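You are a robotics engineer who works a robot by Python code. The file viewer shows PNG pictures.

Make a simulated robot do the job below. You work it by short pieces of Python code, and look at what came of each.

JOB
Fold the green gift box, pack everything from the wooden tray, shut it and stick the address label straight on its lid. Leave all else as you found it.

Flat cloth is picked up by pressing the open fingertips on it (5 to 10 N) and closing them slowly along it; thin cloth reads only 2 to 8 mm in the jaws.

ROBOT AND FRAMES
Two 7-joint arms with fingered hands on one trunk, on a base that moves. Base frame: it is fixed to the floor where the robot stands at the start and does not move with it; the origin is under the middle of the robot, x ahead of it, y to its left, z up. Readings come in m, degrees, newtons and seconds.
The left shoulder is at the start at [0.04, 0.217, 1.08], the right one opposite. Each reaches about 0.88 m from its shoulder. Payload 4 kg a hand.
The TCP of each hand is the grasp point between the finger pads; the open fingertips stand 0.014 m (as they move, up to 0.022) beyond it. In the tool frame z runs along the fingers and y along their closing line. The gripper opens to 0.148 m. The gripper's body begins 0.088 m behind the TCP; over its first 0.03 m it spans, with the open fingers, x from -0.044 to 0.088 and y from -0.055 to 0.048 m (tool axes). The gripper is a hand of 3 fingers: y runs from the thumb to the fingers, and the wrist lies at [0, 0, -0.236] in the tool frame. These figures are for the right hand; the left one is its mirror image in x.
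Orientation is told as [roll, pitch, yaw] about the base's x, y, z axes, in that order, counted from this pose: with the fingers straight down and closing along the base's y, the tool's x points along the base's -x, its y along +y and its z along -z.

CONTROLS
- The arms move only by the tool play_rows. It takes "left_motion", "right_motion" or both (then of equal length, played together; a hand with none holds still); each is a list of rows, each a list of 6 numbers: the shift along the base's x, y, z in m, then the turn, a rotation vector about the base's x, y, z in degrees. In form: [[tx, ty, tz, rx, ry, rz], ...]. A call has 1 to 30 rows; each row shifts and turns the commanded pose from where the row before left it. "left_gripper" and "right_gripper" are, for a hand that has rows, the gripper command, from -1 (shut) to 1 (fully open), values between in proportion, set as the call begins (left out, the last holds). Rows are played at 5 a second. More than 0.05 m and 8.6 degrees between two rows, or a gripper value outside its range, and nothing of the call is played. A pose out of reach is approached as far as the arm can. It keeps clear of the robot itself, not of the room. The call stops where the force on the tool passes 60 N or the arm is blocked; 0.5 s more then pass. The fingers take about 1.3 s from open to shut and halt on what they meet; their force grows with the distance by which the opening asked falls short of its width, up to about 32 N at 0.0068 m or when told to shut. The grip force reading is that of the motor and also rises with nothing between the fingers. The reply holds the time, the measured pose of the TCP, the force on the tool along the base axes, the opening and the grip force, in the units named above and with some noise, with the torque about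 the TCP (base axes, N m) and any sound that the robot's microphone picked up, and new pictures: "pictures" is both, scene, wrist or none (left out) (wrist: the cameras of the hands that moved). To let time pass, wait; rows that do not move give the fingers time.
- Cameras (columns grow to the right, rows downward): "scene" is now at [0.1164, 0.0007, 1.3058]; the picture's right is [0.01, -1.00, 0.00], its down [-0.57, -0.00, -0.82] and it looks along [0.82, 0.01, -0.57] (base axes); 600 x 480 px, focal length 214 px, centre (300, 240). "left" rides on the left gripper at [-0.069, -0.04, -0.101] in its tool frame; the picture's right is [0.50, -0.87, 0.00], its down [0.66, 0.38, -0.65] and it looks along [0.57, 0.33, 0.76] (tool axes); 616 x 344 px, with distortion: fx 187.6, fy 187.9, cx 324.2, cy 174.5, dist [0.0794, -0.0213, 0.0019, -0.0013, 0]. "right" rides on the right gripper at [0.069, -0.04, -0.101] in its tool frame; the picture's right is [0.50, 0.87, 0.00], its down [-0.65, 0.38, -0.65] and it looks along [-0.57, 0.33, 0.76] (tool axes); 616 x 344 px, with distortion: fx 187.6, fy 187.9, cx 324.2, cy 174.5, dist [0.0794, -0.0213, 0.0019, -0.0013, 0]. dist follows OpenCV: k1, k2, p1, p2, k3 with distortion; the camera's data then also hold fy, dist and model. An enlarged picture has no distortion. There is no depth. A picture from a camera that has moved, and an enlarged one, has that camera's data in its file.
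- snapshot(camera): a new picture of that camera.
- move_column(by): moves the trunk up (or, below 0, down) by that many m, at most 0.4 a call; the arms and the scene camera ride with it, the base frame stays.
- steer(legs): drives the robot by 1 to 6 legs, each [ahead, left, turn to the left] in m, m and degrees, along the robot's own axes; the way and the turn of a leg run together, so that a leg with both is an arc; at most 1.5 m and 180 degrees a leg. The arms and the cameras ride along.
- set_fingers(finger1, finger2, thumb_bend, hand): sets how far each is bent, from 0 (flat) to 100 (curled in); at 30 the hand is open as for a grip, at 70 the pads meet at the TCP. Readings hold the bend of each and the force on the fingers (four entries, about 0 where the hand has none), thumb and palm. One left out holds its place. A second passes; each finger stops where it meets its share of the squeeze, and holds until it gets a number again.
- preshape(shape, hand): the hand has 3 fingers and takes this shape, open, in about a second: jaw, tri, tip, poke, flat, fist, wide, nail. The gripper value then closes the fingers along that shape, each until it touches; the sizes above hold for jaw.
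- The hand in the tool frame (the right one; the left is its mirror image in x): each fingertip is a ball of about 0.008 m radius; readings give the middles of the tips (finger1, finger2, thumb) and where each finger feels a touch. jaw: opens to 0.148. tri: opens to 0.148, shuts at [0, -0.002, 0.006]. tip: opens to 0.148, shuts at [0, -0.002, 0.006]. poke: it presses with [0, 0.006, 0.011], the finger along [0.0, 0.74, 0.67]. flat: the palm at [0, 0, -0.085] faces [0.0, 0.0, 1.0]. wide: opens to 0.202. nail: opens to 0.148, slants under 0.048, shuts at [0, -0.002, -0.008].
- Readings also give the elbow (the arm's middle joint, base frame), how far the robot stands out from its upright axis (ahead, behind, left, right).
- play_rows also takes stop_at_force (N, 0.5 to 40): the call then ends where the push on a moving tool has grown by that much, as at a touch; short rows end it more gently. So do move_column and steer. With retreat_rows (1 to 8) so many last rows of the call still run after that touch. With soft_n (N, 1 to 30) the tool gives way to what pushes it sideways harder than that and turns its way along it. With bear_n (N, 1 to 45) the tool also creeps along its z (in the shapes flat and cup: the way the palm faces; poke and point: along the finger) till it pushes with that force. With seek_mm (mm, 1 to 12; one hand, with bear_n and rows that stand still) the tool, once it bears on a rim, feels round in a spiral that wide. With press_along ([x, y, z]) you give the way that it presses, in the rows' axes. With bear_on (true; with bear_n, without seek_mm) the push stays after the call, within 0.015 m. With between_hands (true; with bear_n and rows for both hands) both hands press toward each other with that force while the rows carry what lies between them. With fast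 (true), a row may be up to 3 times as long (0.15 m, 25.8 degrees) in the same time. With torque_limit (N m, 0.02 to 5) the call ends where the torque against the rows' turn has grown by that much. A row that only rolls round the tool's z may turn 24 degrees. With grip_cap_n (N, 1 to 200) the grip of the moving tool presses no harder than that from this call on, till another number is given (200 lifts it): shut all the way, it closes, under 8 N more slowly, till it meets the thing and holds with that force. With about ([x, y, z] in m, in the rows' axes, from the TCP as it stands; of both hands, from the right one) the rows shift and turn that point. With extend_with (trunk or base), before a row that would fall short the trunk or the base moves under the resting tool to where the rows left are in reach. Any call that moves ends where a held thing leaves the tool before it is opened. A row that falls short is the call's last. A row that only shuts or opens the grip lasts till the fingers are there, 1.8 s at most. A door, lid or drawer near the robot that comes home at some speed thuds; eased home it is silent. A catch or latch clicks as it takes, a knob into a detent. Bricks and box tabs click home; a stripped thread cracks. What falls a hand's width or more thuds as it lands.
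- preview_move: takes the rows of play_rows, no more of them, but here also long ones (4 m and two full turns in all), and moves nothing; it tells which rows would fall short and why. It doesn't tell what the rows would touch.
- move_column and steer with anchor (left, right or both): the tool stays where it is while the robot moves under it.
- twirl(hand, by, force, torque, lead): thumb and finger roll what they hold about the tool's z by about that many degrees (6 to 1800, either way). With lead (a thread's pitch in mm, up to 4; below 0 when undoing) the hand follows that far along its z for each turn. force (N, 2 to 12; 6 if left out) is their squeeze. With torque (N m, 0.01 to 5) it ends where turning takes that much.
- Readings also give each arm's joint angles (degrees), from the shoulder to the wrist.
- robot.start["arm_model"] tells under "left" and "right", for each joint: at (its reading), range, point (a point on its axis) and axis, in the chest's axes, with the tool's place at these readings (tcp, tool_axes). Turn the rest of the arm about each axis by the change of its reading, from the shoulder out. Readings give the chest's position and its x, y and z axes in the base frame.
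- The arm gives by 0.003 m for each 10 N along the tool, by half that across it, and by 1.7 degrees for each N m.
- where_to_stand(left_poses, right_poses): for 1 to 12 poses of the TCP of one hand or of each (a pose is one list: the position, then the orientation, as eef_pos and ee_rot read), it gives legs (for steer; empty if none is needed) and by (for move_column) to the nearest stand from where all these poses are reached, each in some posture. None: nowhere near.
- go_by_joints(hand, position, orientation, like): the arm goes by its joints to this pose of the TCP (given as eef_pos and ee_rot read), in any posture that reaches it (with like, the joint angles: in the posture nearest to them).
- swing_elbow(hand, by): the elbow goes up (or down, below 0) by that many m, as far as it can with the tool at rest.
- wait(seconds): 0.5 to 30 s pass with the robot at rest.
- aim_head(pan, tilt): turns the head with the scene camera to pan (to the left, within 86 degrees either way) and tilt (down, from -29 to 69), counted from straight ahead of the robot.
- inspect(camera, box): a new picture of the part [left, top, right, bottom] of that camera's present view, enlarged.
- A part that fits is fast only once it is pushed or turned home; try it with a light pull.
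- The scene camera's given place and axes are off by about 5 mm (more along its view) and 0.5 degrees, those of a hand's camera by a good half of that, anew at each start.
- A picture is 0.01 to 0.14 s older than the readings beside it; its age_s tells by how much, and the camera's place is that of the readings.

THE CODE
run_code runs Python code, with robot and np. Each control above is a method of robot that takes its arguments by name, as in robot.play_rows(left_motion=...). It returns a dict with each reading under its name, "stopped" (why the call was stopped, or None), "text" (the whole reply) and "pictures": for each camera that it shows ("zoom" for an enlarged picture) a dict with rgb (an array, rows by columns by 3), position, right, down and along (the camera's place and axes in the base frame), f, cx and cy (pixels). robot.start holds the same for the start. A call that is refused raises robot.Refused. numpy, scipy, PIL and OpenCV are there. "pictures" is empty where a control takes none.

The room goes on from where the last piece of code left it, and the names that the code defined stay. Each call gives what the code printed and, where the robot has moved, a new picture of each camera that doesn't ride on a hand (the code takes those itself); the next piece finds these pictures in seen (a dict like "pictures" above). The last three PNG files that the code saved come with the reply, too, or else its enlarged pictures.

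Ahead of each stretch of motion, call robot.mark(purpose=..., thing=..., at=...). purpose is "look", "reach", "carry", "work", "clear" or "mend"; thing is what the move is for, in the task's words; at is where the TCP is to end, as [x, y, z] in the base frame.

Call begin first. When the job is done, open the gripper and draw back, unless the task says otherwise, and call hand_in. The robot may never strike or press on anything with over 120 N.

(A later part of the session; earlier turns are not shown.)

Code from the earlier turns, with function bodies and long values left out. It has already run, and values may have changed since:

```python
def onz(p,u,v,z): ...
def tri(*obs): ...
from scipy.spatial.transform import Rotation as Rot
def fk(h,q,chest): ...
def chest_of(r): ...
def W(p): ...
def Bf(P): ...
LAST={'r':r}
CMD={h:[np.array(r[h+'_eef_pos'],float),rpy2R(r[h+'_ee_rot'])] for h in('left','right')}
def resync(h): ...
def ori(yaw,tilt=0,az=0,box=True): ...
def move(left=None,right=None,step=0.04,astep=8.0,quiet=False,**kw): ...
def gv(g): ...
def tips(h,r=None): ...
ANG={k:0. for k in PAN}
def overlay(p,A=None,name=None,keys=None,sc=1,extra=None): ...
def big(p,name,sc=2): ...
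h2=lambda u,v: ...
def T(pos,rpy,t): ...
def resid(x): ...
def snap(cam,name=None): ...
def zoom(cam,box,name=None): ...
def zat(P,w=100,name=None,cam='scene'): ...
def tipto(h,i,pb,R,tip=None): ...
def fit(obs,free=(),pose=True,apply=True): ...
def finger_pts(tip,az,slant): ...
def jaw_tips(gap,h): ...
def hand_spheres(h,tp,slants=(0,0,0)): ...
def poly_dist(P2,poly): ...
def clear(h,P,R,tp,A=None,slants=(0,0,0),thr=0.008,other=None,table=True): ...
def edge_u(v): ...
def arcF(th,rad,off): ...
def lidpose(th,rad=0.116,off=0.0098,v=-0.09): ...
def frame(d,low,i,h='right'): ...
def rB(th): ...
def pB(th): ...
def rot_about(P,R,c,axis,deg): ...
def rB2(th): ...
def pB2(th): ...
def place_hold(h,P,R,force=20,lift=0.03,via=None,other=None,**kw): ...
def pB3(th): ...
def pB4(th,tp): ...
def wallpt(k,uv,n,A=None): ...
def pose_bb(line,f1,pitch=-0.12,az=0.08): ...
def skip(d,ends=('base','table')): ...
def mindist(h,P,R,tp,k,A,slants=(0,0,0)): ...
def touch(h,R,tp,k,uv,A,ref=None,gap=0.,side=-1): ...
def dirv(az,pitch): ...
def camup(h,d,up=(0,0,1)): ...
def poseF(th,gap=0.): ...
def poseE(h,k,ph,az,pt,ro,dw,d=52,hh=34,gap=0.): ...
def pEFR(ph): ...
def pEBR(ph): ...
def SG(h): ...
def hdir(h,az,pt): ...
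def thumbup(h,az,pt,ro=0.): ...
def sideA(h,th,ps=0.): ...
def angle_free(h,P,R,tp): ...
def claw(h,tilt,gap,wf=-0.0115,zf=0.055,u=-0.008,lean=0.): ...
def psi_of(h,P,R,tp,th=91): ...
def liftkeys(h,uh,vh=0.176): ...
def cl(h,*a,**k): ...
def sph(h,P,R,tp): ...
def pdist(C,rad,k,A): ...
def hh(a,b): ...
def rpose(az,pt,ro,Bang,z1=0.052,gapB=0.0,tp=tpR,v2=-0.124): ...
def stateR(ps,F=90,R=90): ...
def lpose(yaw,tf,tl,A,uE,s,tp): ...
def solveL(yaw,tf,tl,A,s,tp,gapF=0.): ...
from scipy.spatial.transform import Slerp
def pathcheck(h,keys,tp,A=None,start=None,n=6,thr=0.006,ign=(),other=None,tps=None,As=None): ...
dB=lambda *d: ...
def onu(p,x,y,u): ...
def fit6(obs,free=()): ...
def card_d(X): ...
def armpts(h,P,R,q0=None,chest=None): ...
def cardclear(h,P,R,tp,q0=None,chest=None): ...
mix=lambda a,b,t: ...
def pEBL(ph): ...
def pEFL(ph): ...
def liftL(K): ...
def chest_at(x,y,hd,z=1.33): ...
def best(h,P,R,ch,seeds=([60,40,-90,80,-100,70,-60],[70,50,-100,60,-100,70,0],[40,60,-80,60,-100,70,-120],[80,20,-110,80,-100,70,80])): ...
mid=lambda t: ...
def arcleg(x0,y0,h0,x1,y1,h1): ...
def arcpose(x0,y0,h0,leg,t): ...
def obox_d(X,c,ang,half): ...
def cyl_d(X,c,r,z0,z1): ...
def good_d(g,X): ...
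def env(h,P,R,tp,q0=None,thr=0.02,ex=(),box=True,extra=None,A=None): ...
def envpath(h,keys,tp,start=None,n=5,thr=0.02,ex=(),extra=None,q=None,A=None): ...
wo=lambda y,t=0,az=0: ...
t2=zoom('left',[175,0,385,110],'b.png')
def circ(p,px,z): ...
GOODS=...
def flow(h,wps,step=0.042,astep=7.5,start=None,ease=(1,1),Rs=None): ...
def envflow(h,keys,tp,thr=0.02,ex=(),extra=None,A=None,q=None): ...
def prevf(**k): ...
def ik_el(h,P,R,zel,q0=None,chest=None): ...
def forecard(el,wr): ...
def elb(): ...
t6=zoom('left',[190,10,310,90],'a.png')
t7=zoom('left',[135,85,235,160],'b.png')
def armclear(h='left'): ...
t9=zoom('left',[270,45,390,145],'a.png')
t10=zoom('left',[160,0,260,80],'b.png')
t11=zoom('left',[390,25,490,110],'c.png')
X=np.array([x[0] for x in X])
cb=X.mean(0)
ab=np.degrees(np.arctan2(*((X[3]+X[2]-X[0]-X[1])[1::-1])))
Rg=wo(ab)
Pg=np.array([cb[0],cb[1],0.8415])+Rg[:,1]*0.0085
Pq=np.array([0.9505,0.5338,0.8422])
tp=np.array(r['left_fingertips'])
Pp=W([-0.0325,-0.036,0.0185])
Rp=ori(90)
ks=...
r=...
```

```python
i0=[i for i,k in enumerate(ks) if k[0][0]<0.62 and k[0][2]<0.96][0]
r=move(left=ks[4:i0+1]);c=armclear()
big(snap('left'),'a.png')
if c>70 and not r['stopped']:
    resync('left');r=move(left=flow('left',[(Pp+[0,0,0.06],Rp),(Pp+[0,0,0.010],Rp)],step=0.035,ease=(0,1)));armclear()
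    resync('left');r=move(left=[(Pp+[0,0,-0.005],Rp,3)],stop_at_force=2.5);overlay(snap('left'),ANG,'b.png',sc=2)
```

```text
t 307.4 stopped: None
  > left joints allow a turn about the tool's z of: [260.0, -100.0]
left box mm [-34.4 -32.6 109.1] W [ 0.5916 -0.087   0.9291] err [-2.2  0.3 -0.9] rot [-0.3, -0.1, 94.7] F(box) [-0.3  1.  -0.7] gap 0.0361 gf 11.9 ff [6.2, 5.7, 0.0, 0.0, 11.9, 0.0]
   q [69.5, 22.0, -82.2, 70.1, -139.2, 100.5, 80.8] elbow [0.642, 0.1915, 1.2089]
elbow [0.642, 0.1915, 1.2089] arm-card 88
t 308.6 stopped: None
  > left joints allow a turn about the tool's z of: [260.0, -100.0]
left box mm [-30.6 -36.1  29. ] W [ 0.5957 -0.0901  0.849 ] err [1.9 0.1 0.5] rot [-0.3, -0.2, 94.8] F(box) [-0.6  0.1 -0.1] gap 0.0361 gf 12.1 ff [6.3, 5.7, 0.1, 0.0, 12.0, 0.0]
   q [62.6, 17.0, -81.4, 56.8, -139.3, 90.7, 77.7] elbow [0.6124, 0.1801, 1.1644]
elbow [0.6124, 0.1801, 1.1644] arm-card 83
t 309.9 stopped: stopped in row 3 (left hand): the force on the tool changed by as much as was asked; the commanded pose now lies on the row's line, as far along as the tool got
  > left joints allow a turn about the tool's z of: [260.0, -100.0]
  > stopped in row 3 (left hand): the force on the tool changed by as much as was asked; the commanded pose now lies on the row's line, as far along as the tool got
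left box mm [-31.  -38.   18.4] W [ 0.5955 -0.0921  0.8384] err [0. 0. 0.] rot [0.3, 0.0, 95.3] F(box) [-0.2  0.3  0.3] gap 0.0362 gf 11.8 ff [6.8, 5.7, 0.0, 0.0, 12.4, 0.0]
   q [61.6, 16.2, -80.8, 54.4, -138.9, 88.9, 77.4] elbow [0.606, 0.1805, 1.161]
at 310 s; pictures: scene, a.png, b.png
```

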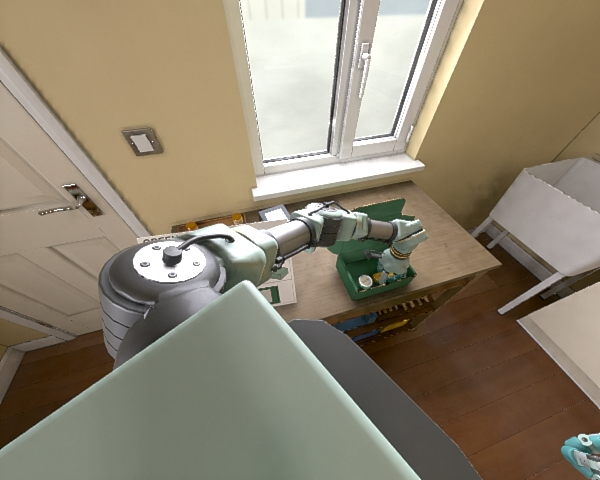

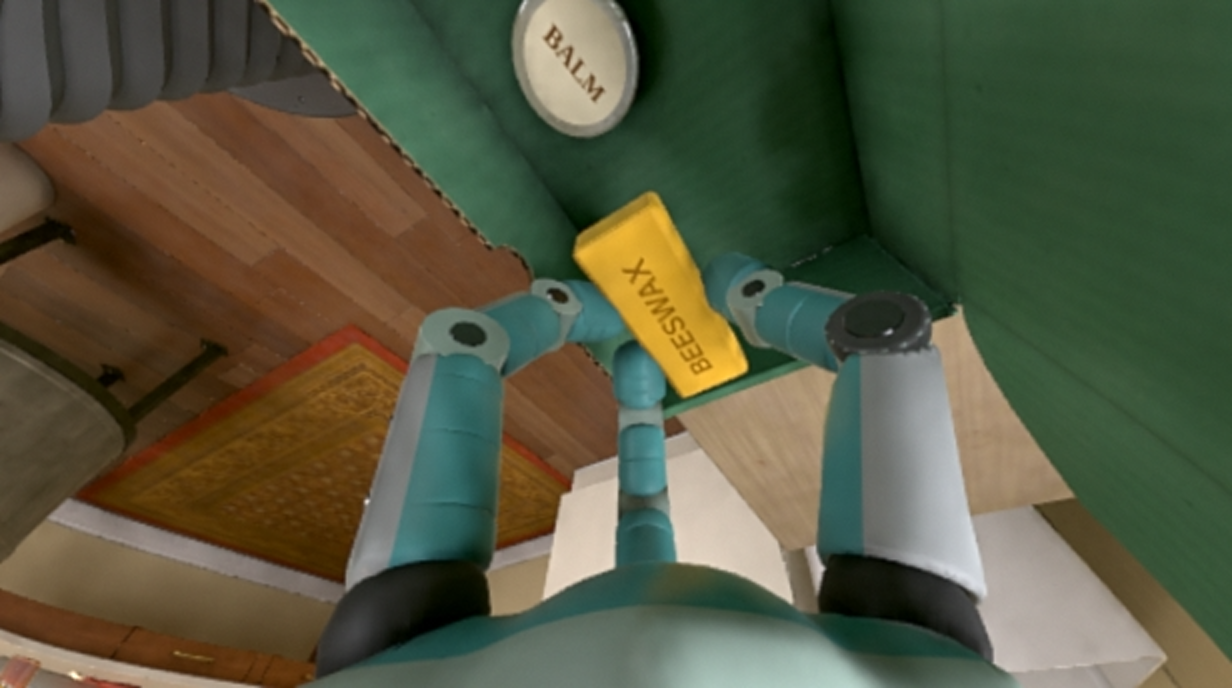

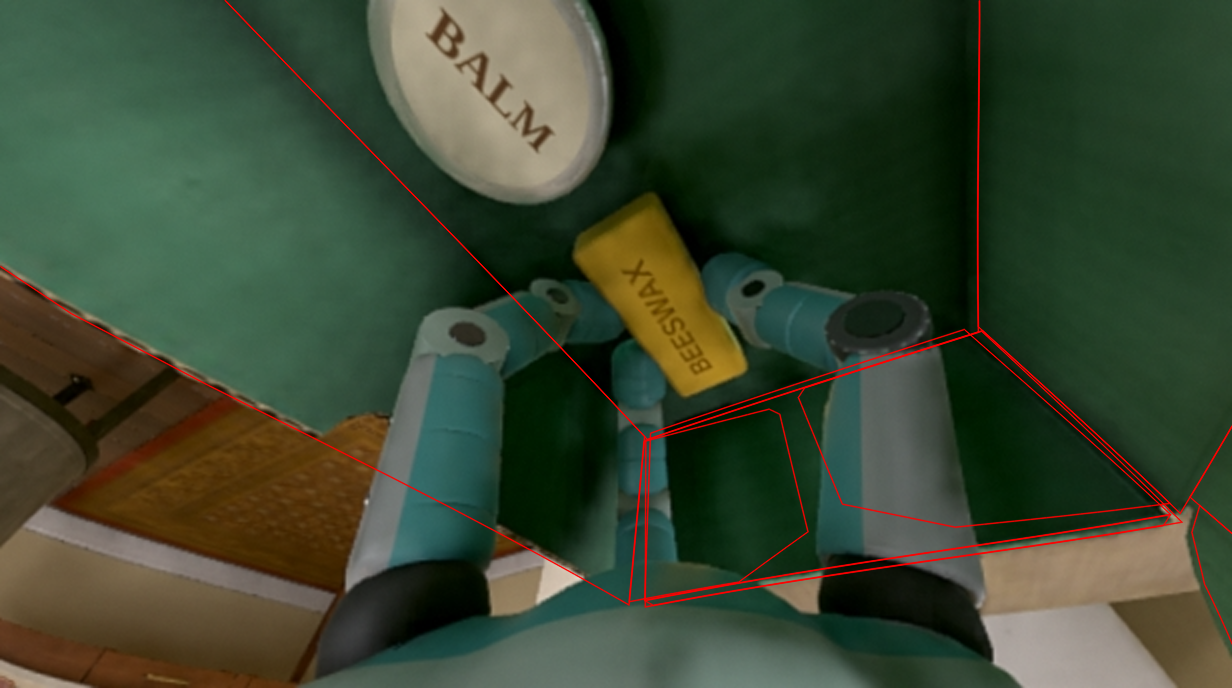

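```python
GOODS['barB']=dict(c=list(W([-0.023,-0.038,0])[:2]),half=[0.038,0.0152],a=95,z=(0.822,0.837))
GOODS['Linden']['c']=[0.9912,0.632];GOODS['Acacia']['c']=[1.0075,0.436]
tpj=jaw_tips(0.054,'left');qb=[80,25,-115,75,-112,65,-110]
def jarpose(c,zb,R,hz=0.028): return np.array([c[0],c[1],zb+hz])-R@[0,0,0.006]
for nm,uv,others in[('R',(0.026,-0.058),[]),('L',(0.026,0.058),[]),('M',(0.032,0.0),[(0.026,-0.058),(0.026,0.058)])]:
    for i,o in enumerate(others): GOODS['j%d'%i]=dict(c=list(W([*o,0])[:2]),r=0.0215,z=(0.822,0.864))
    for yaw in(-110,-100,-90,-80,-70,-60,-50):
        R=ori(yaw,12,yaw+55);P=jarpose(W([*uv,0]),0.8225,R,0.03);o,q,e=env('left',P,R,tpj,qb,thr=0.014);print(nm,yaw,o,q.round().astype(int).tolist(),round(e*1000))
    for i,o in enumerate(others): GOODS.pop('j%d'%i)
for nm,yaw in(('Forest',-45),('Acacia',-45),('Linden',-36)):
    R=wo(yaw,12 if nm!='Linden' else 13,yaw+55);P=jarpose(GOODS[nm]['c'],0.826,R,0.03);print(nm,env('left',P,R,jaw_tips(0.062,'left'),[65,78,-128,50,-55,50,-120],thr=0.03))
```

```text
R -110 {'thtip-barB': 1, 'f21-B': 2, 'f21-lid': 1, 'f12-R': 9, 'f12-Rs': 2, 'f12-Ri': 1} [76, 20, -114, 60, -115, 61, -104] 0
R -100 {'thtip-barB': 1, 'f21-B': 10, 'f21-lid': 9, 'f12-R': 10, 'f12-Rs': 3, 'f12-Ri': 2} [76, 18, -114, 58, -117, 63, -94] 0
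R -90 {'thtip-barB': 1, 'f12-R': 12, 'f12-Rs': 5, 'f12-Ri': 4} [76, 17, -114, 57, -118, 66, -85] 0
R -80 {'thtip-barB': 1, 'f11-lid': 13, 'f11-flR': 14, 'f12-Rs': 8, 'f12-Ri': 7} [76, 15, -114, 54, -118, 68, -77] 0
R -70 {'thtip-barB': 1, 'f12-B': 12, 'f11-lid': 7, 'f11-flR': 10, 'f12-Rs': 12, 'f12-Ri': 11} [75, 14, -113, 51, -118, 71, -70] 0
R -60 {'thtip-barB': 2, 'f12-B': 7, 'f11-lid': 2, 'f11-flR': 10, 'th1-Rs': 12, 'th1-Ri': 10} [75, 12, -113, 47, -117, 74, -63] 0
R -50 {'thtip-barB': 4, 'f12-B': 4, 'f11-lid': -3, 'th1-R': 9, 'th1-Rs': 3, 'th1-Ri': 0} [74, 9, -113, 42, -116, 76, -58] 0
L -110 {'thtip-tinB': 5, 'f21-B': 2, 'f21-lid': 1, 'f21-flL': 1, 'f21-L': 2, 'f21-Ls': -5, 'f21-Li': -4} [76, 37, -115, 92, -135, 64, -84] 0
L -100 {'thtip-tinB': 0, 'f21-B': 10, 'f21-lid': 10, 'f21-flL': 9, 'f21-L': -3, 'f22-Ls': -7, 'f22-Li': -8} [76, 36, -114, 91, -137, 67, -75] 0
L -90 {'thtip-tinB': -2, 'f21-L': -5, 'f22-Ls': -10, 'f22-Li': -9} [75, 35, -113, 90, -138, 71, -67] 0
L -80 {'thtip-tinB': -2, 'f11-lid': 13, 'f22-L': -7, 'f22-Ls': -10, 'f22-Li': -10} [75, 34, -112, 89, -138, 74, -59] 0
L -70 {'thtip-tinB': -2, 'f12-B': 12, 'f11-lid': 7, 'f22-L': -7, 'f22-Ls': -10, 'f22-Li': -9} [75, 33, -111, 87, -137, 77, -51] 0
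L -60 {'thtip-tinB': -2, 'f12-B': 7, 'f11-lid': 2, 'f22-L': -7, 'f22-Ls': -10, 'f22-Li': -10} [74, 32, -111, 86, -137, 79, -44] 0
L -50 {'thtip-tinB': -2, 'f12-B': 4, 'f11-lid': -3, 'f21-L': -4, 'f22-Ls': -10, 'f22-Li': -9} [74, 30, -110, 83, -135, 82, -37] 0
M -110 {'thtip-tinB': 6, 'thtip-barB': 8, 'f1tip-j0': -4, 'f21-B': -2, 'f21-lid': -5} [77, 29, -115, 77, -125, 61, -93] 0
M -100 {'thtip-tinB': 9, 'thtip-barB': 4, 'f1tip-j0': 1, 'f23-j1': 9, 'f21-B': 4, 'f21-lid': 3} [77, 28, -114, 76, -126, 64, -83] 0
M -90 {'thtip-tinB': 14, 'thtip-barB': 2, 'f1tip-j0': 6, 'f23-j1': 3, 'f21-B': 13, 'f21-lid': 12} [77, 27, -114, 75, -128, 67, -75] 0
M -80 {'thtip-barB': 2, 'f13-j0': 11, 'f23-j1': -2, 'f12-B': 11, 'f11-lid': 7} [76, 26, -113, 73, -128, 70, -67] 0
M -70 {'thtip-barB': 3, 'f23-j1': -5, 'f12-B': 6, 'f11-lid': 1} [76, 24, -113, 71, -128, 73, -59] 0
M -60 {'thtip-barB': 5, 'f23-j1': -7, 'f12-B': 2, 'f11-lid': -4} [76, 23, -112, 69, -127, 75, -52] 0
M -50 {'thtip-barB': 8, 'thtip-j0': 11, 'f2tip-j1': -7, 'f12-B': -1, 'f11-lid': -9} [76, 22, -112, 66, -126, 78, -45] 0
Forest ({'f13-Forest': 7}, array([  72.7473,   87.3694, -121.3869,   87.9495, -118.5982,   44.7831,
        -73.1227]), np.float64(1.7150386367710073e-05))
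Acacia ({'f13-Acacia': 7}, array([  69.7349,   69.4021, -129.612 ,   41.7874,  -63.0657,   44.7813,
       -124.5816]), np.float64(1.2760799824277558e-06))
Linden ({'f13-Linden': 7}, array([  38.633 ,   77.3602, -115.9278,   28.3921,  -30.1452,   46.2703,
       -151.8535]), np.float64(3.3081050591392035e-05))
at 310 s; pictures: none, as the robot has not moved
```

```python
PLAN={'Acacia':dict(py=-42,tl=11,rel=55,uv=(0.026,-0.060),by=-75),'Forest':dict(py=-45,tl=10,rel=125,uv=(0.026,0.053),by=-92),'Linden':dict(py=-36,tl=13,rel=58,uv=(0.033,-0.004),by=-92)}
HZ=0.0315
def pickpose(nm):
    p=PLAN[nm];R=wo(p['py'],p['tl'],p['py']+p['rel']);return jarpose(GOODS[nm]['c'],0.826,R,HZ),R
def placepose(nm):
    p=PLAN[nm];R=ori(p['by'],p['tl'],p['by']+p['rel']);return jarpose(W([*p['uv'],0]),0.8225,R,HZ),R
for nm in PLAN: print(nm,env('left',*placepose(nm),jaw_tips(0.052,'left'),qb,thr=0.014),env('left',*pickpose(nm),jaw_tips(0.062,'left'),[65,78,-128,50,-55,50,-120],thr=0.03)[:2])
Pl,Rl=CMD['left'];Pg,Rg=pickpose('Acacia');tp=jaw_tips(0.062,'left')
ks=[(Pl+[0,0,0.001],Rl,2)]+flow('left',[(Pl+[0,0,0.05],Rl),(Pl+[0,0.008,0.12],Rl),(np.array([0.612,0.07,1.085]),wo(65)),(np.array([0.75,0.21,1.135]),wo(22,3,13)),(np.array([0.90,0.36,1.07]),wo(-20,8,13)),(Pg+[-0.008,-0.004,0.10],Rg)],start=(Pl+[0,0,0.001],Rl))
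envflow('left',ks[:5],jaw_tips(0.054,'left'),thr=0.012);envflow('left',ks[5:]+[(Pg+[0,0,0.05],Rg),(Pg,Rg)],tp,thr=0.025);prevf(left=ks+[(Pg,Rg)])
```

```text
Acacia ({'thtip-barB': 3, 'f11-lid': 9, 'f11-flR': 10, 'f12-Rs': 9, 'f12-Ri': 7}, array([  75.5176,   14.0539, -113.2155,   50.8843, -116.1431,   69.9968,
        -75.6374]), np.float64(2.3576998589387493e-06)) ({'f13-Acacia': 7}, array([  69.3248,   68.4999, -129.5971,   39.4612,  -61.8287,   47.4129,
       -124.1751]))
Forest ({'thtip-tinB': 0, 'f22-Ls': 8, 'f22-Li': 8}, array([  79.6785,   26.1117, -119.3363,   75.8957, -118.1321,   75.1133,
        -83.3608]), np.float64(3.1569921160106504e-06)) ({'f23-Forest': 8}, array([  82.1342,   79.7095, -131.2532,   76.5349, -102.2016,   57.5924,
        -92.5972]))
Linden ({'thtip-barB': 4, 'f21-B': 12, 'f21-lid': 11}, array([  76.8782,   26.3822, -114.2455,   74.8032, -128.2775,   67.1895,
        -75.7441]), np.float64(4.405815660273239e-06)) ({'f13-Linden': 7}, array([  40.1449,   77.5486, -117.0595,   28.9856,  -31.8772,   46.1963,
       -150.4473]))
5 rows {'f2tip-barB': (1, 0), 'thtip-base': (2, 0), 'f11-F': (8, 0), 'f21-Ri': (8, 0), 'f21-Rs': (11, 1)} ik err 0.0 q end [73, 24, -83, 74, -137, 104, 79] q7 range 76 79
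23 rows {'f13-Acacia': (7, 22)} ik err 0.0 q end [60, 70, -108, 39, -79, 52, -122] q7 range -121 75
every row is in reach
at 310 s; pictures: scene
```

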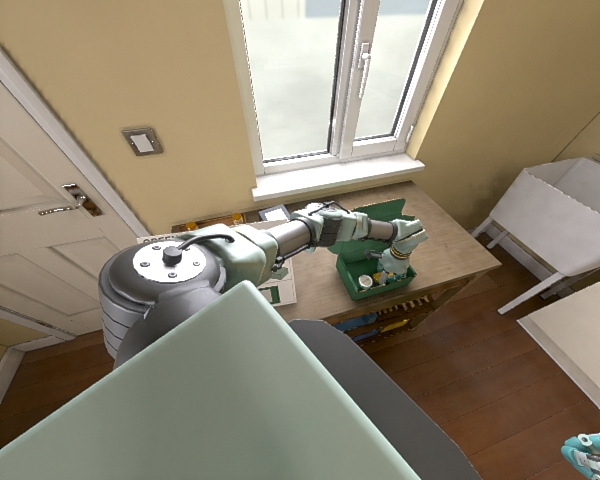

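```python
P1=Pl+dB(-2.5,0,1)
ks=[(P1,Rl,2)]+flow('left',[(P1+[0,0,0.05],Rl),(Pl+[0,0.008,0.12],Rl),(np.array([0.612,0.07,1.085]),wo(65)),(np.array([0.75,0.21,1.135]),wo(22,3,13)),(np.array([0.90,0.36,1.07]),wo(-20,8,13)),(Pg+[-0.008,-0.004,0.085],Rg)],start=(P1,Rl))
robot.mark(purpose='clear',thing='beeswax bar',at=[float(x) for x in Pl+[0,0,0.12]])
r=move(left=ks[:5],left_gripper=gv(0.058),quiet=True)
robot.mark(purpose='reach',thing='Acacia honey jar',at=[float(x) for x in Pg])
r=move(left=ks[5:],left_gripper=gv(0.063));armclear()
zb=zat(W([0,0,0.04]),100,'a.png')
def ring(c,r,z): return np.array([[c[0]+r*np.cos(a),c[1]+r*np.sin(a),z] for a in np.linspace(0,6.28,24)])
tz=zat([*GOODS['Acacia']['c'],0.86],170,cam='left');overlay(tz,ANG,'b.png',keys=['tuck'],sc=2,extra=ring(GOODS['Acacia']['c'],0.0203,0.868))
```

```text
t 317.3 stopped: None
  > left joints allow a turn about the tool's z of: [60.0, -280.0]
left box mm [416.2 448.9 129.6] W [1.0002 0.4306 0.9496] err [ 1.8 -1.1  1.2] rot [9.0, -6.2, -42.9] F(box) [ 0.1  0.1 -0.1] gap 0.0633 gf 0.1 ff [0.0, 0.1, 0.0, 0.1, 0.0, 0.0]
   q [82.2, 81.9, -114.6, 59.1, -99.8, 63.9, -112.3] elbow [0.7254, 0.5323, 1.3048]
elbow [0.7254, 0.5323, 1.3048] arm-card 136
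at 317 s; pictures: scene, a.png, b.png
```

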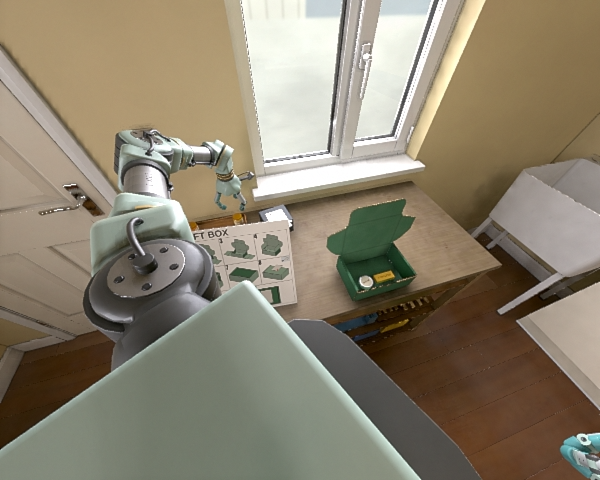

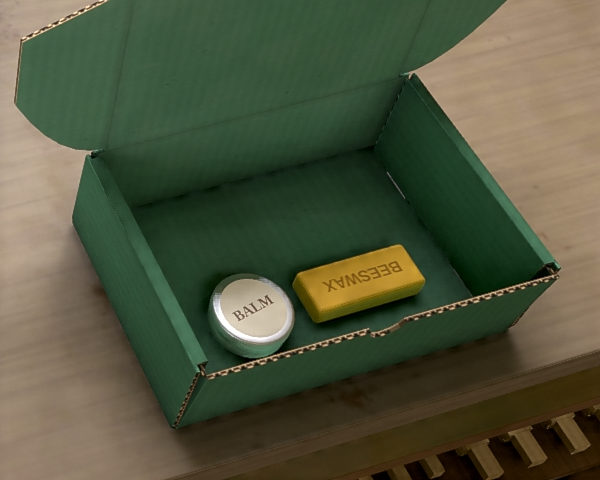

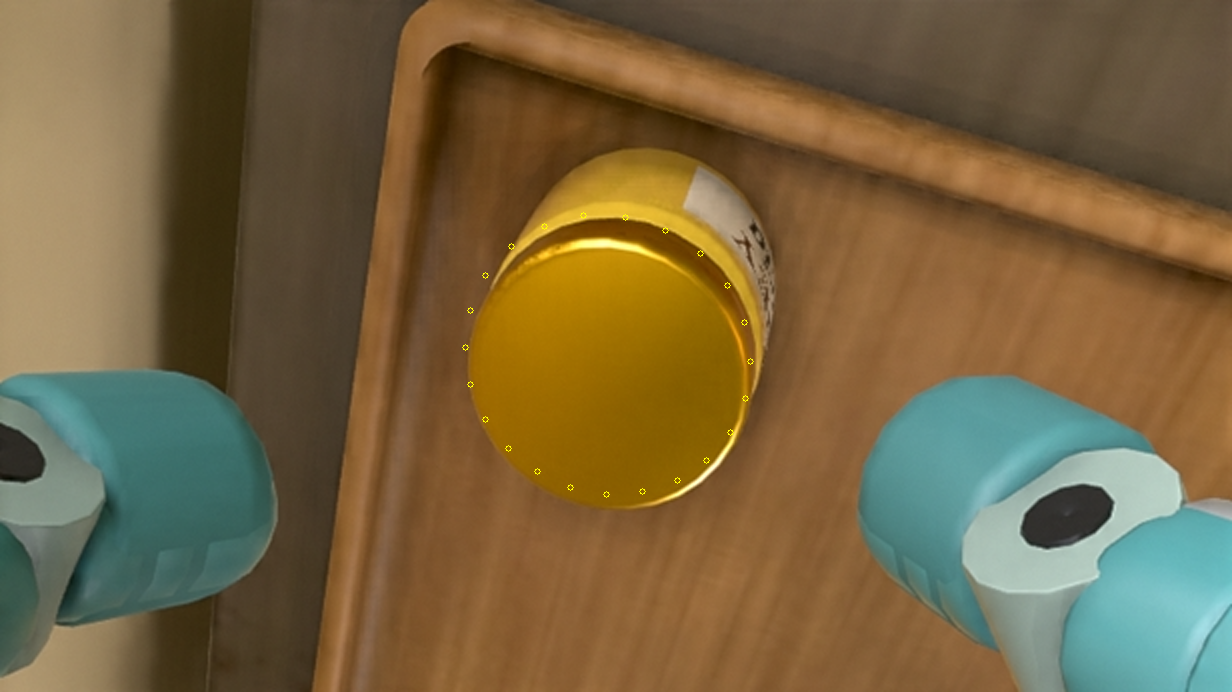

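```python
print([ (Bf(onz(zb,*p,0.838))*1000).round() for p in[(297,273),(401,246),(425,277),(318,309)]],(Bf(onz(zb,254,308,0.840))*1000).round())
GOODS['Acacia']['c']=[1.0073,0.438]
def pickjar(nm):
    Pg,Rg=pickpose(nm);resync('left')
    r=move(left=flow('left',[(Pg+[0,0,0.04],Rg),(Pg+[0,0,0.004],Rg)],step=0.03),quiet=True);armclear();assert not r['stopped']
    resync('left');r=move(left=[(Pg,Rg,1),(Pg,Rg,4)],left_gripper=-1,grip_cap_n=12);print(tips('left').round(4).tolist(),r.get('left_touch'))
    assert 0.033<r['left_finger_gap']<0.05
    return Pg,Rg
def carrykeys(nm,Pg,Rg,via):
    Pp,Rp=placepose(nm);sl=Slerp([0,1],Rot.from_matrix([Rg,Rp]));S=lambda t:sl(t).as_matrix()
    return flow('left',[(Pg+[0,0,0.04],Rg),(Pg+[-0.015,-0.005,0.11],Rg),(np.array(via),S(0.25)),(np.array([0.76,0.21,1.15]),S(0.55)),(np.array([0.635,0.07,1.10]),S(0.9)),(Pp+[-0.012,0.012,0.135],Rp),(Pp+[-0.002,0,0.07],Rp),(Pp+[0,0,0.01],Rp)])
HELD=(np.array([[0,0,0.006],[0,0,0.018]]),np.array([0.024,0.026]))
Pg,Rg=pickjar('Acacia');GOODS.pop('Acacia');tp=np.array(LAST['r']['left_fingertips'])
ks=carrykeys('Acacia',Pg,Rg,(0.89,0.36,1.08));envflow('left',ks,tp,thr=0.025,extra=HELD,ex=('base',));prevf(left=ks)
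robot.mark(purpose='carry',thing='Acacia honey jar',at=[float(x) for x in placepose('Acacia')[0]])
r=move(left=ks[:4]);big(snap('left'),'a.png');zat(r['left_eef_pos'],50,'b.png')
```

```text
[array([-11.,   1.,  18.]), array([-12., -72.,  18.]), array([-36., -74.,  18.]), array([-37.,   1.,  18.])] [-27.  39.  20.]
elbow [0.7307, 0.4858, 1.2525] arm-card 86
t 320.0 stopped: None
  > left joints allow a turn about the tool's z of: [50.0, -290.0]
left box mm [420.5 454.   43.2] W [1.0041 0.4361 0.8632] err [-2.1 -1.6 -0.2] rot [9.0, -6.2, -42.5] F(box) [-0.9  0.4 -0.8] gap 0.0367 gf 9.0 ff [4.1, 3.8, 0.0, 0.0, 3.8, 0.0]
   q [61.9, 71.3, -111.4, 41.7, -77.6, 51.2, -120.1] elbow [0.7328, 0.4827, 1.253]
[[1.033, 0.4301, 0.8627], [0.9971, 0.4596, 0.8567], [0.9871, 0.4169, 0.8536]] [[-0.0202, 0.0114, 0.0044], [0.0156, 0.01, 0.0065], [0.0001, -0.0212, 0.006]]
26 rows {'f11-lid': (13, 25), 'held-B': (21, 23), 'f11-flR': (14, 25), 'held-Rs': (22, 23), 'held-Ri': (20, 23), 'held-barB': (13, 25), 'f1tip-B': (19, 25), 'f12-Rs': (15, 25), 'f1tip-Ri': (17, 24), 'f12-R': (22, 25), 'f12-Ri': (14, 25)} ik err 0.0 q end [67, 16, -88, 51, -141, 85, -85] q7 range -118 -69
every row is in reach
t 321.5 stopped: None
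  > left joints allow a turn about the tool's z of: [60.0, -280.0]
left box mm [398.2 446.6 172. ] W [0.9825 0.4268 0.992 ] err [ 0.1 -1.6  0.4] rot [9.3, -6.5, -43.1] F(box) [-0.8 -0.1 -0.4] gap 0.0378 gf 12.0 ff [11.2, 9.5, 0.1, 0.0, 10.5, 0.0]
   q [89.0, 87.8, -110.7, 70.1, -113.1, 74.1, -108.9] elbow [0.7156, 0.5672, 1.3164]
at 321 s; pictures: scene, a.png, b.png
```

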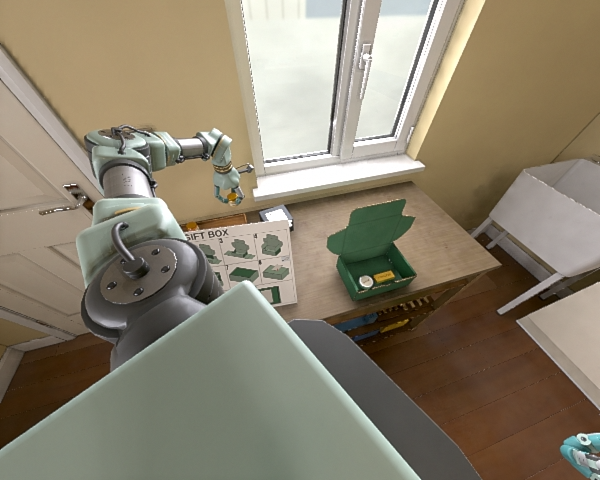

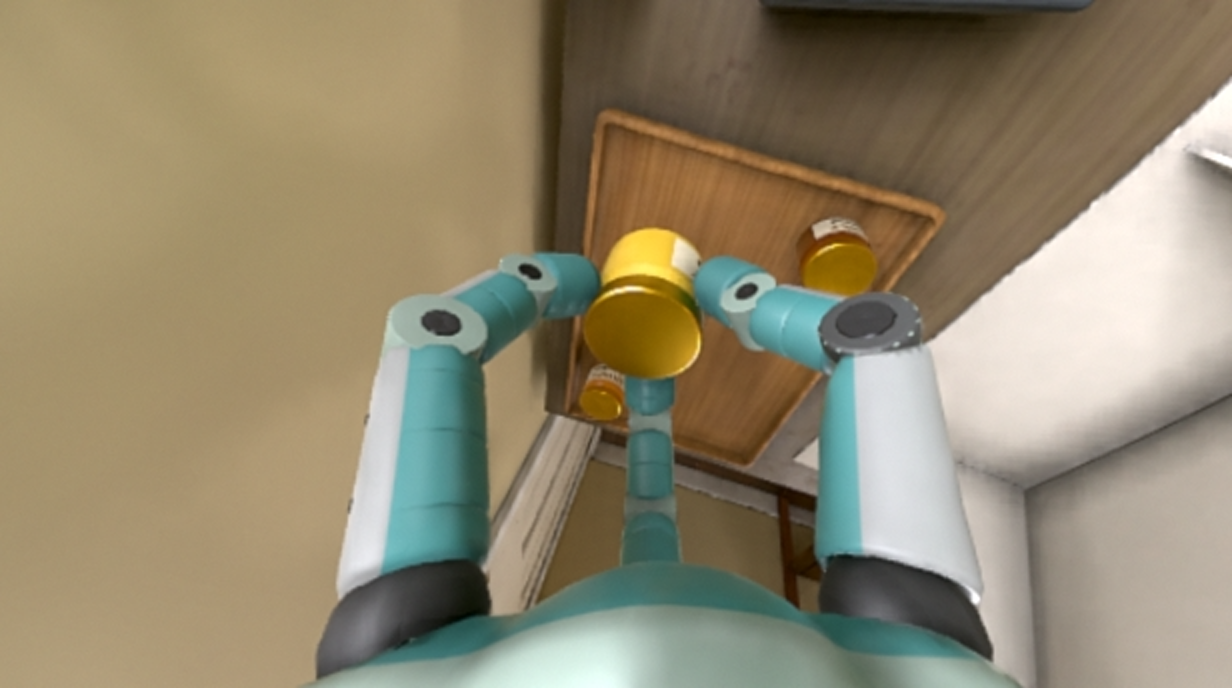

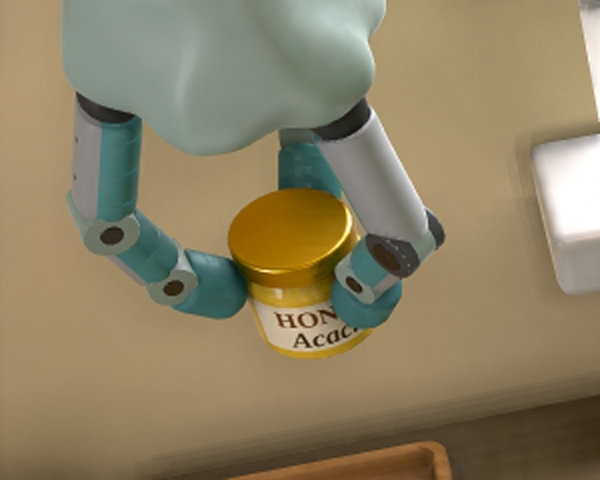

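```python
def armlid(h='left'):
    r=LAST['r'];pts=fk(h,r[h+'_joint angles'],chest_of(r))[2];X=np.array([pts[3]+(pts[5]-pts[3])*t for t in np.linspace(0,1,15)])
    c=int(1000*min(pdist(X,0.058,k,{}).min() for k in('tuck','lid','flL')));print('forearm-lid',c);return c
def putjar(nm,ks,i_from):
    Pp,Rp=placepose(nm);i0=[i for i,k in enumerate(ks) if k[0][1]<0.05 and k[0][2]<0.98][0]
    r=move(left=ks[i_from:i0+1],quiet=True);c=armclear();armlid();assert not r['stopped']
    if c<65: r=robot.swing_elbow(hand='left',by=0.1);LAST['r']=r;armclear()
    resync('left');r=move(left=flow('left',[(Pp+[-0.002,0,0.06],Rp),(Pp+[0,0,0.010],Rp)],step=0.035,ease=(0,1)));armclear();armlid();assert not r['stopped']
    resync('left');r=move(left=[(Pp+[0,0,-0.006],Rp,3)],stop_at_force=2.5)
    big(snap('left'),'a.png');zat(W([0,0,0.04]),100,'b.png')
putjar('Acacia',ks,4)
```

```text
elbow [0.6507, 0.1744, 1.2495] arm-card 129
forearm-lid 82
t 327.6 stopped: None
  > left joints allow a turn about the tool's z of: [100.0, -260.0]
left box mm [ 25.3 -61.9  51.4] W [ 0.6536 -0.1112  0.8714] err [ 0.6 -2.3  1.5] rot [9.1, -6.4, -70.9] F(box) [ 0.2  0.6 -1.3] gap 0.0373 gf 12.1 ff [10.6, 8.6, 0.1, 0.0, 9.7, 0.0]
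   q [70.4, 17.2, -95.5, 54.8, -134.7, 81.7, -80.1] elbow [0.619, 0.1666, 1.2059]
elbow [0.619, 0.1666, 1.2059] arm-card 107
forearm-lid 46
t 329.0 stopped: stopped in row 3 (left hand): the force on the tool changed by as much as was asked; the commanded pose now lies on the row's line, as far along as the tool got
  > left joints allow a turn about the tool's z of: [100.0, -260.0]
  > stopped in row 3 (left hand): the force on the tool changed by as much as was asked; the commanded pose now lies on the row's line, as far along as the tool got
left box mm [ 23.  -60.4  40.3] W [ 0.6511 -0.1099  0.8603] err [0. 0. 0.] rot [9.0, -6.4, -70.4] F(box) [0.4 0.3 1.5] gap 0.0385 gf 12.0 ff [12.0, 9.9, 0.1, 0.1, 11.5, 0.0]
   q [69.3, 16.5, -95.5, 53.0, -134.5, 80.5, -79.9] elbow [0.6137, 0.164, 1.1987]
at 329 s; pictures: scene, a.png, b.png
```

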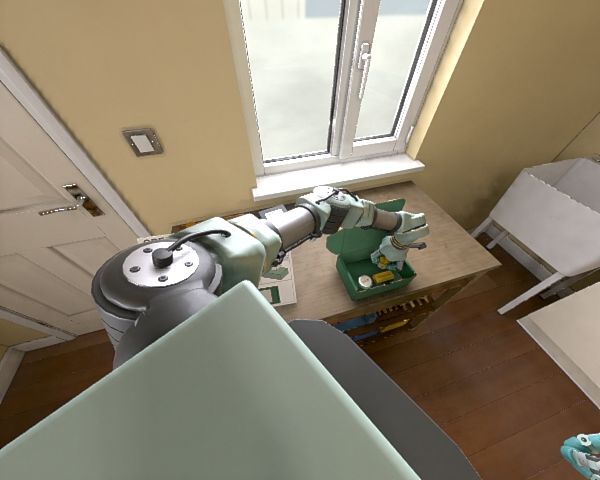

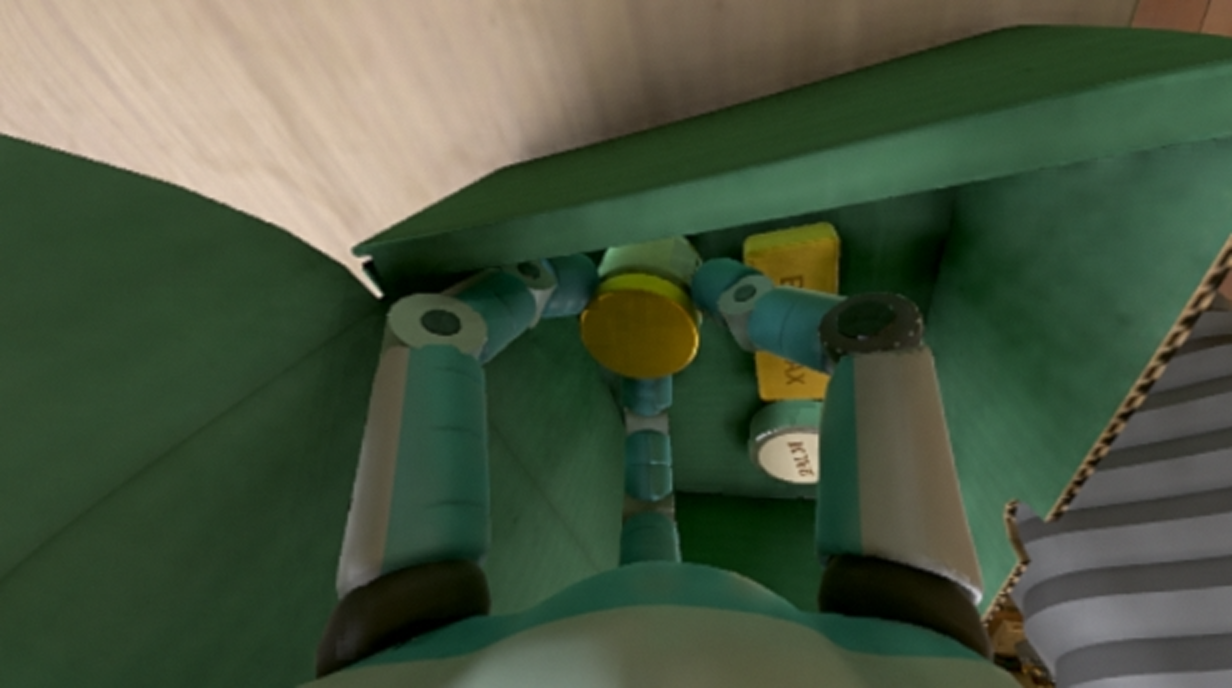

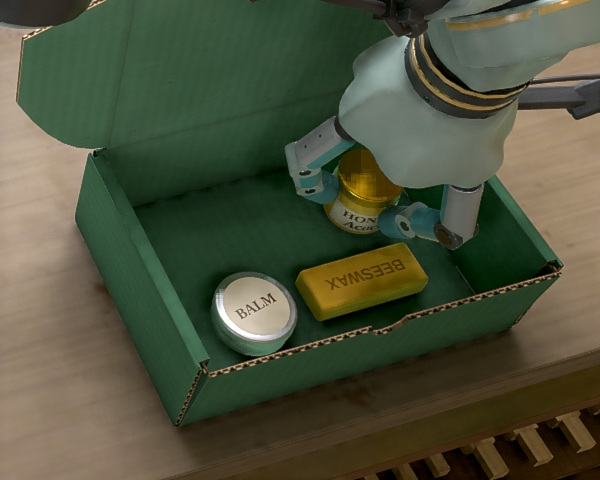

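```python
def leave(nm,nxt,via,g0=0.053):
    Pl,Rl=CMD['left'];GOODS[nm+'B']=dict(c=list((Pl+Rl@[0,0,0.006])[:2]),r=0.0215,z=(0.822,0.866))
    Pg,Rg=pickpose(nxt);sl=Slerp([0,1],Rot.from_matrix([Rl,Rg]));S=lambda t:sl(t).as_matrix();P1=Pl+[0,0,0.001]
    ks=[(P1,Rl,2)]+flow('left',[(P1+[0,0,0.04],Rl),(Pl+[-0.012,0.008,0.115],Rl),(np.array([0.635,0.08,1.10]),S(0.15)),(np.array([0.76,0.21,1.145]),S(0.45)),(np.array(via),S(0.8)),(Pg+[0,-0.004,0.085],Rg)],start=(P1,Rl))
    envflow('left',ks[:5],jaw_tips(g0,'left'),thr=0.01);envflow('left',ks[5:]+[(Pg+[0,0,0.05],Rg),(Pg,Rg)],jaw_tips(0.063,'left'),thr=0.02);prevf(left=ks+[(Pg,Rg)])
    return ks
def goleave(nm,nxt,ks,g0=0.053):
    robot.mark(purpose='clear',thing=nm+' honey jar',at=[float(x) for x in ks[4][0]])
    r=move(left=ks[:5],left_gripper=gv(g0),quiet=True);assert not r['stopped']
    robot.mark(purpose='reach',thing=nxt+' honey jar',at=[float(x) for x in pickpose(nxt)[0]])
    r=move(left=ks[5:],left_gripper=gv(0.063));armclear()
    zb=zat(W([0,0,0.04]),100,'a.png');tz=zat([*GOODS[nxt]['c'],0.86],170,cam='left');overlay(tz,ANG,'b.png',keys=['tuck'],sc=2,extra=ring(GOODS[nxt]['c'],0.0203,0.869));return zb,tz
GOODS['barB'].update(c=list(W([-0.024,-0.036,0])[:2]),z=(0.822,0.838))
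ks=leave('Acacia','Forest',(0.865,0.36,1.08))
```

```text
5 rows {'thtip-barB': (3, 0), 'f13-AcaciaB': (3, 0), 'f12-Rs': (8, 0), 'f12-Ri': (7, 0), 'thtip-AcaciaB': (4, 1)} ik err 0.0 q end [82, 24, -97, 73, -133, 95, -76] q7 range -80 -76
21 rows {'f23-Forest': (8, 20)} ik err 0.0 q end [78, 80, -126, 76, -104, 59, -93] q7 range -110 -65
every row is in reach
at 329 s; pictures: scene
```

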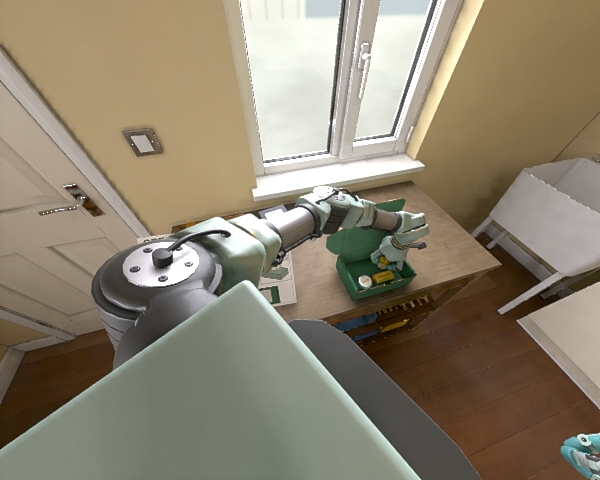

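```python
zb,tz=goleave('Acacia','Forest',ks)
```

```text
t 336.8 stopped: None
  > left joints allow a turn about the tool's z of: [70.0, -270.0]
left box mm [299.7 459.9 127.6] W [0.8832 0.4318 0.9476] err [ 2.4  2.3 -0.8] rot [8.0, 5.8, -44.9] F(box) [ 0.3  0.7 -0.3] gap 0.0619 gf 0.0 ff [0.0, 0.0, 0.0, 0.1, 0.0, 0.0]
   q [88.9, 89.8, -117.4, 86.2, -118.5, 81.2, -100.3] elbow [0.7088, 0.5768, 1.3126]
elbow [0.7088, 0.5768, 1.3126] arm-card 112
at 337 s; pictures: scene, a.png, b.png
```

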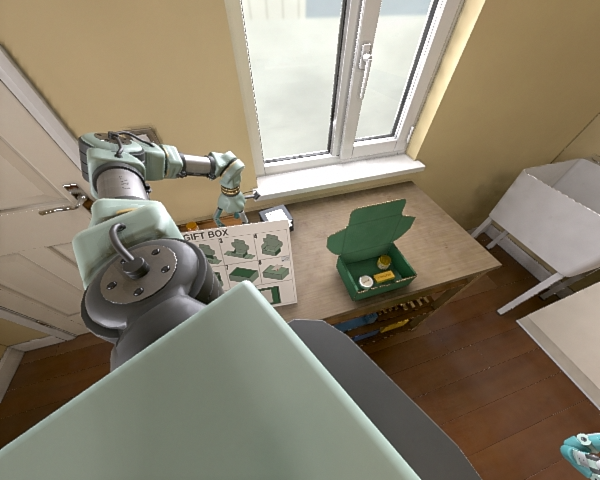

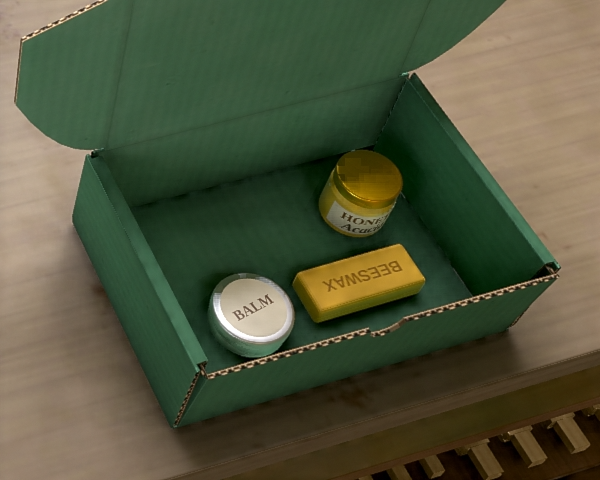

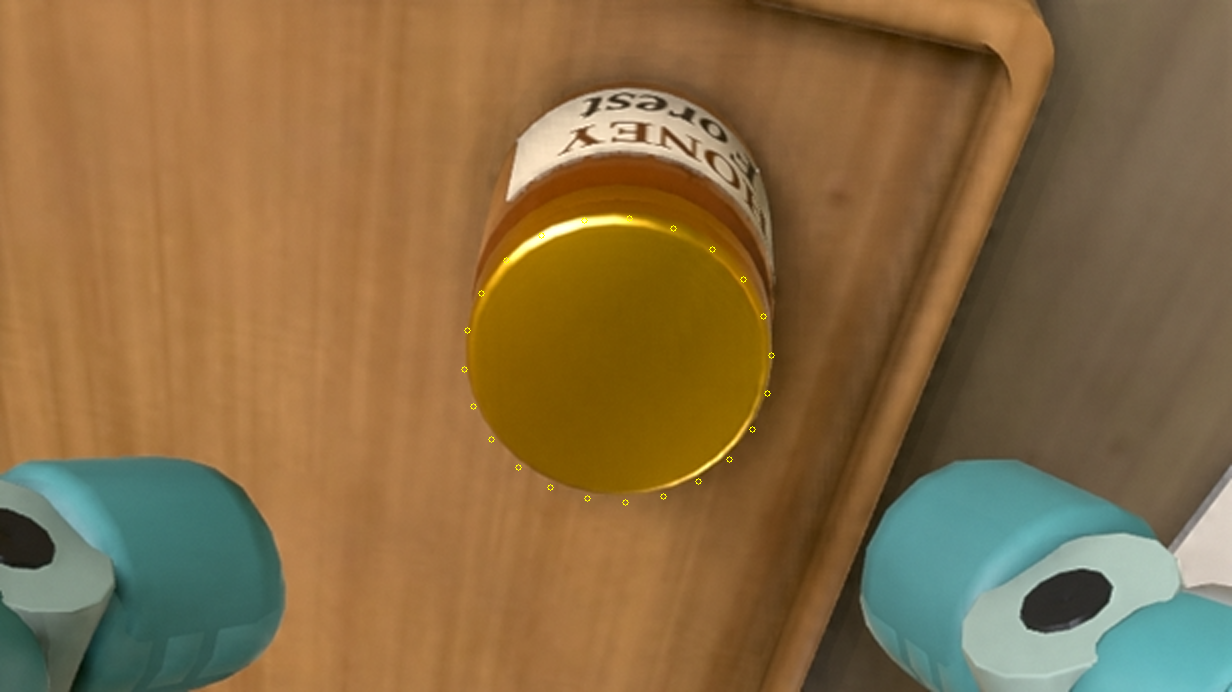

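```python
print((Bf(onz(zb,368,176,0.866))*1000).round())
HZ=0.0335;PLAN['Forest']['uv']=(0.029,0.054);GOODS['Forest']['c']=[0.881,0.434]
print(env('left',*placepose('Forest'),jaw_tips(0.052,'left'),qb,thr=0.014)[0])
Pg,Rg=pickjar('Forest');GOODS.pop('Forest');tp=np.array(LAST['r']['left_fingertips'])
ks=carrykeys('Forest',Pg,Rg,(0.85,0.35,1.09));envflow('left',ks,tp,thr=0.02,extra=HELD,ex=('base',));prevf(left=ks)
robot.mark(purpose='carry',thing='Forest honey jar',at=[float(x) for x in placepose('Forest')[0]])
r=move(left=ks[:4]);big(snap('left'),'a.png');zat(r['left_eef_pos'],50,'b.png')
```

```text
[ 26. -61.  46.]
{'thtip-tinB': 3, 'f22-Ls': 9, 'f22-Li': 7}
elbow [0.7263, 0.5382, 1.2939] arm-card 71
t 339.7 stopped: None
  > left joints allow a turn about the tool's z of: [80.0, -260.0]
left box mm [298.2 461.9  44.2] W [0.8816 0.4337 0.8642] err [ 0.8  0.7 -1.2] rot [8.3, 5.6, -44.5] F(box) [-0.  -0.2  0.1] gap 0.0371 gf 7.8 ff [4.9, 4.3, 0.0, 0.1, 4.9, 0.0]
   q [75.7, 81.4, -121.7, 77.5, -106.1, 60.5, -92.8] elbow [0.7268, 0.5354, 1.2918]
[[0.9085, 0.4276, 0.8577], [0.8752, 0.4574, 0.8623], [0.8622, 0.4155, 0.8542]] [[-0.0184, 0.0113, 0.006], [0.0164, 0.0098, 0.0051], [-0.001, -0.0223, 0.0066]]
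23 rows {'held-B': (17, 21), 'held-lid': (18, 20), 'held-tinB': (12, 22), 'f21-lid': (19, 22), 'f22-Ls': (18, 22), 'f22-Li': (18, 22)} ik err 0.0 q end [66, 30, -91, 77, -143, 97, -97] q7 range -115 -93
every row is in reach
t 341.1 stopped: None
  > left joints allow a turn about the tool's z of: [70.0, -270.0]
left box mm [279.6 455.1 174.3] W [0.8636 0.4253 0.9943] err [ 0.6  2.1 -0.4] rot [8.3, 5.5, -46.1] F(box) [ 0.1 -0.3 -1.5] gap 0.0381 gf 12.0 ff [11.0, 10.0, 0.1, 0.1, 9.2, 0.1]
   q [89.3, 94.3, -107.9, 95.1, -126.7, 94.2, -102.7] elbow [0.6977, 0.5991, 1.321]
at 341 s; pictures: scene, a.png, b.png
```

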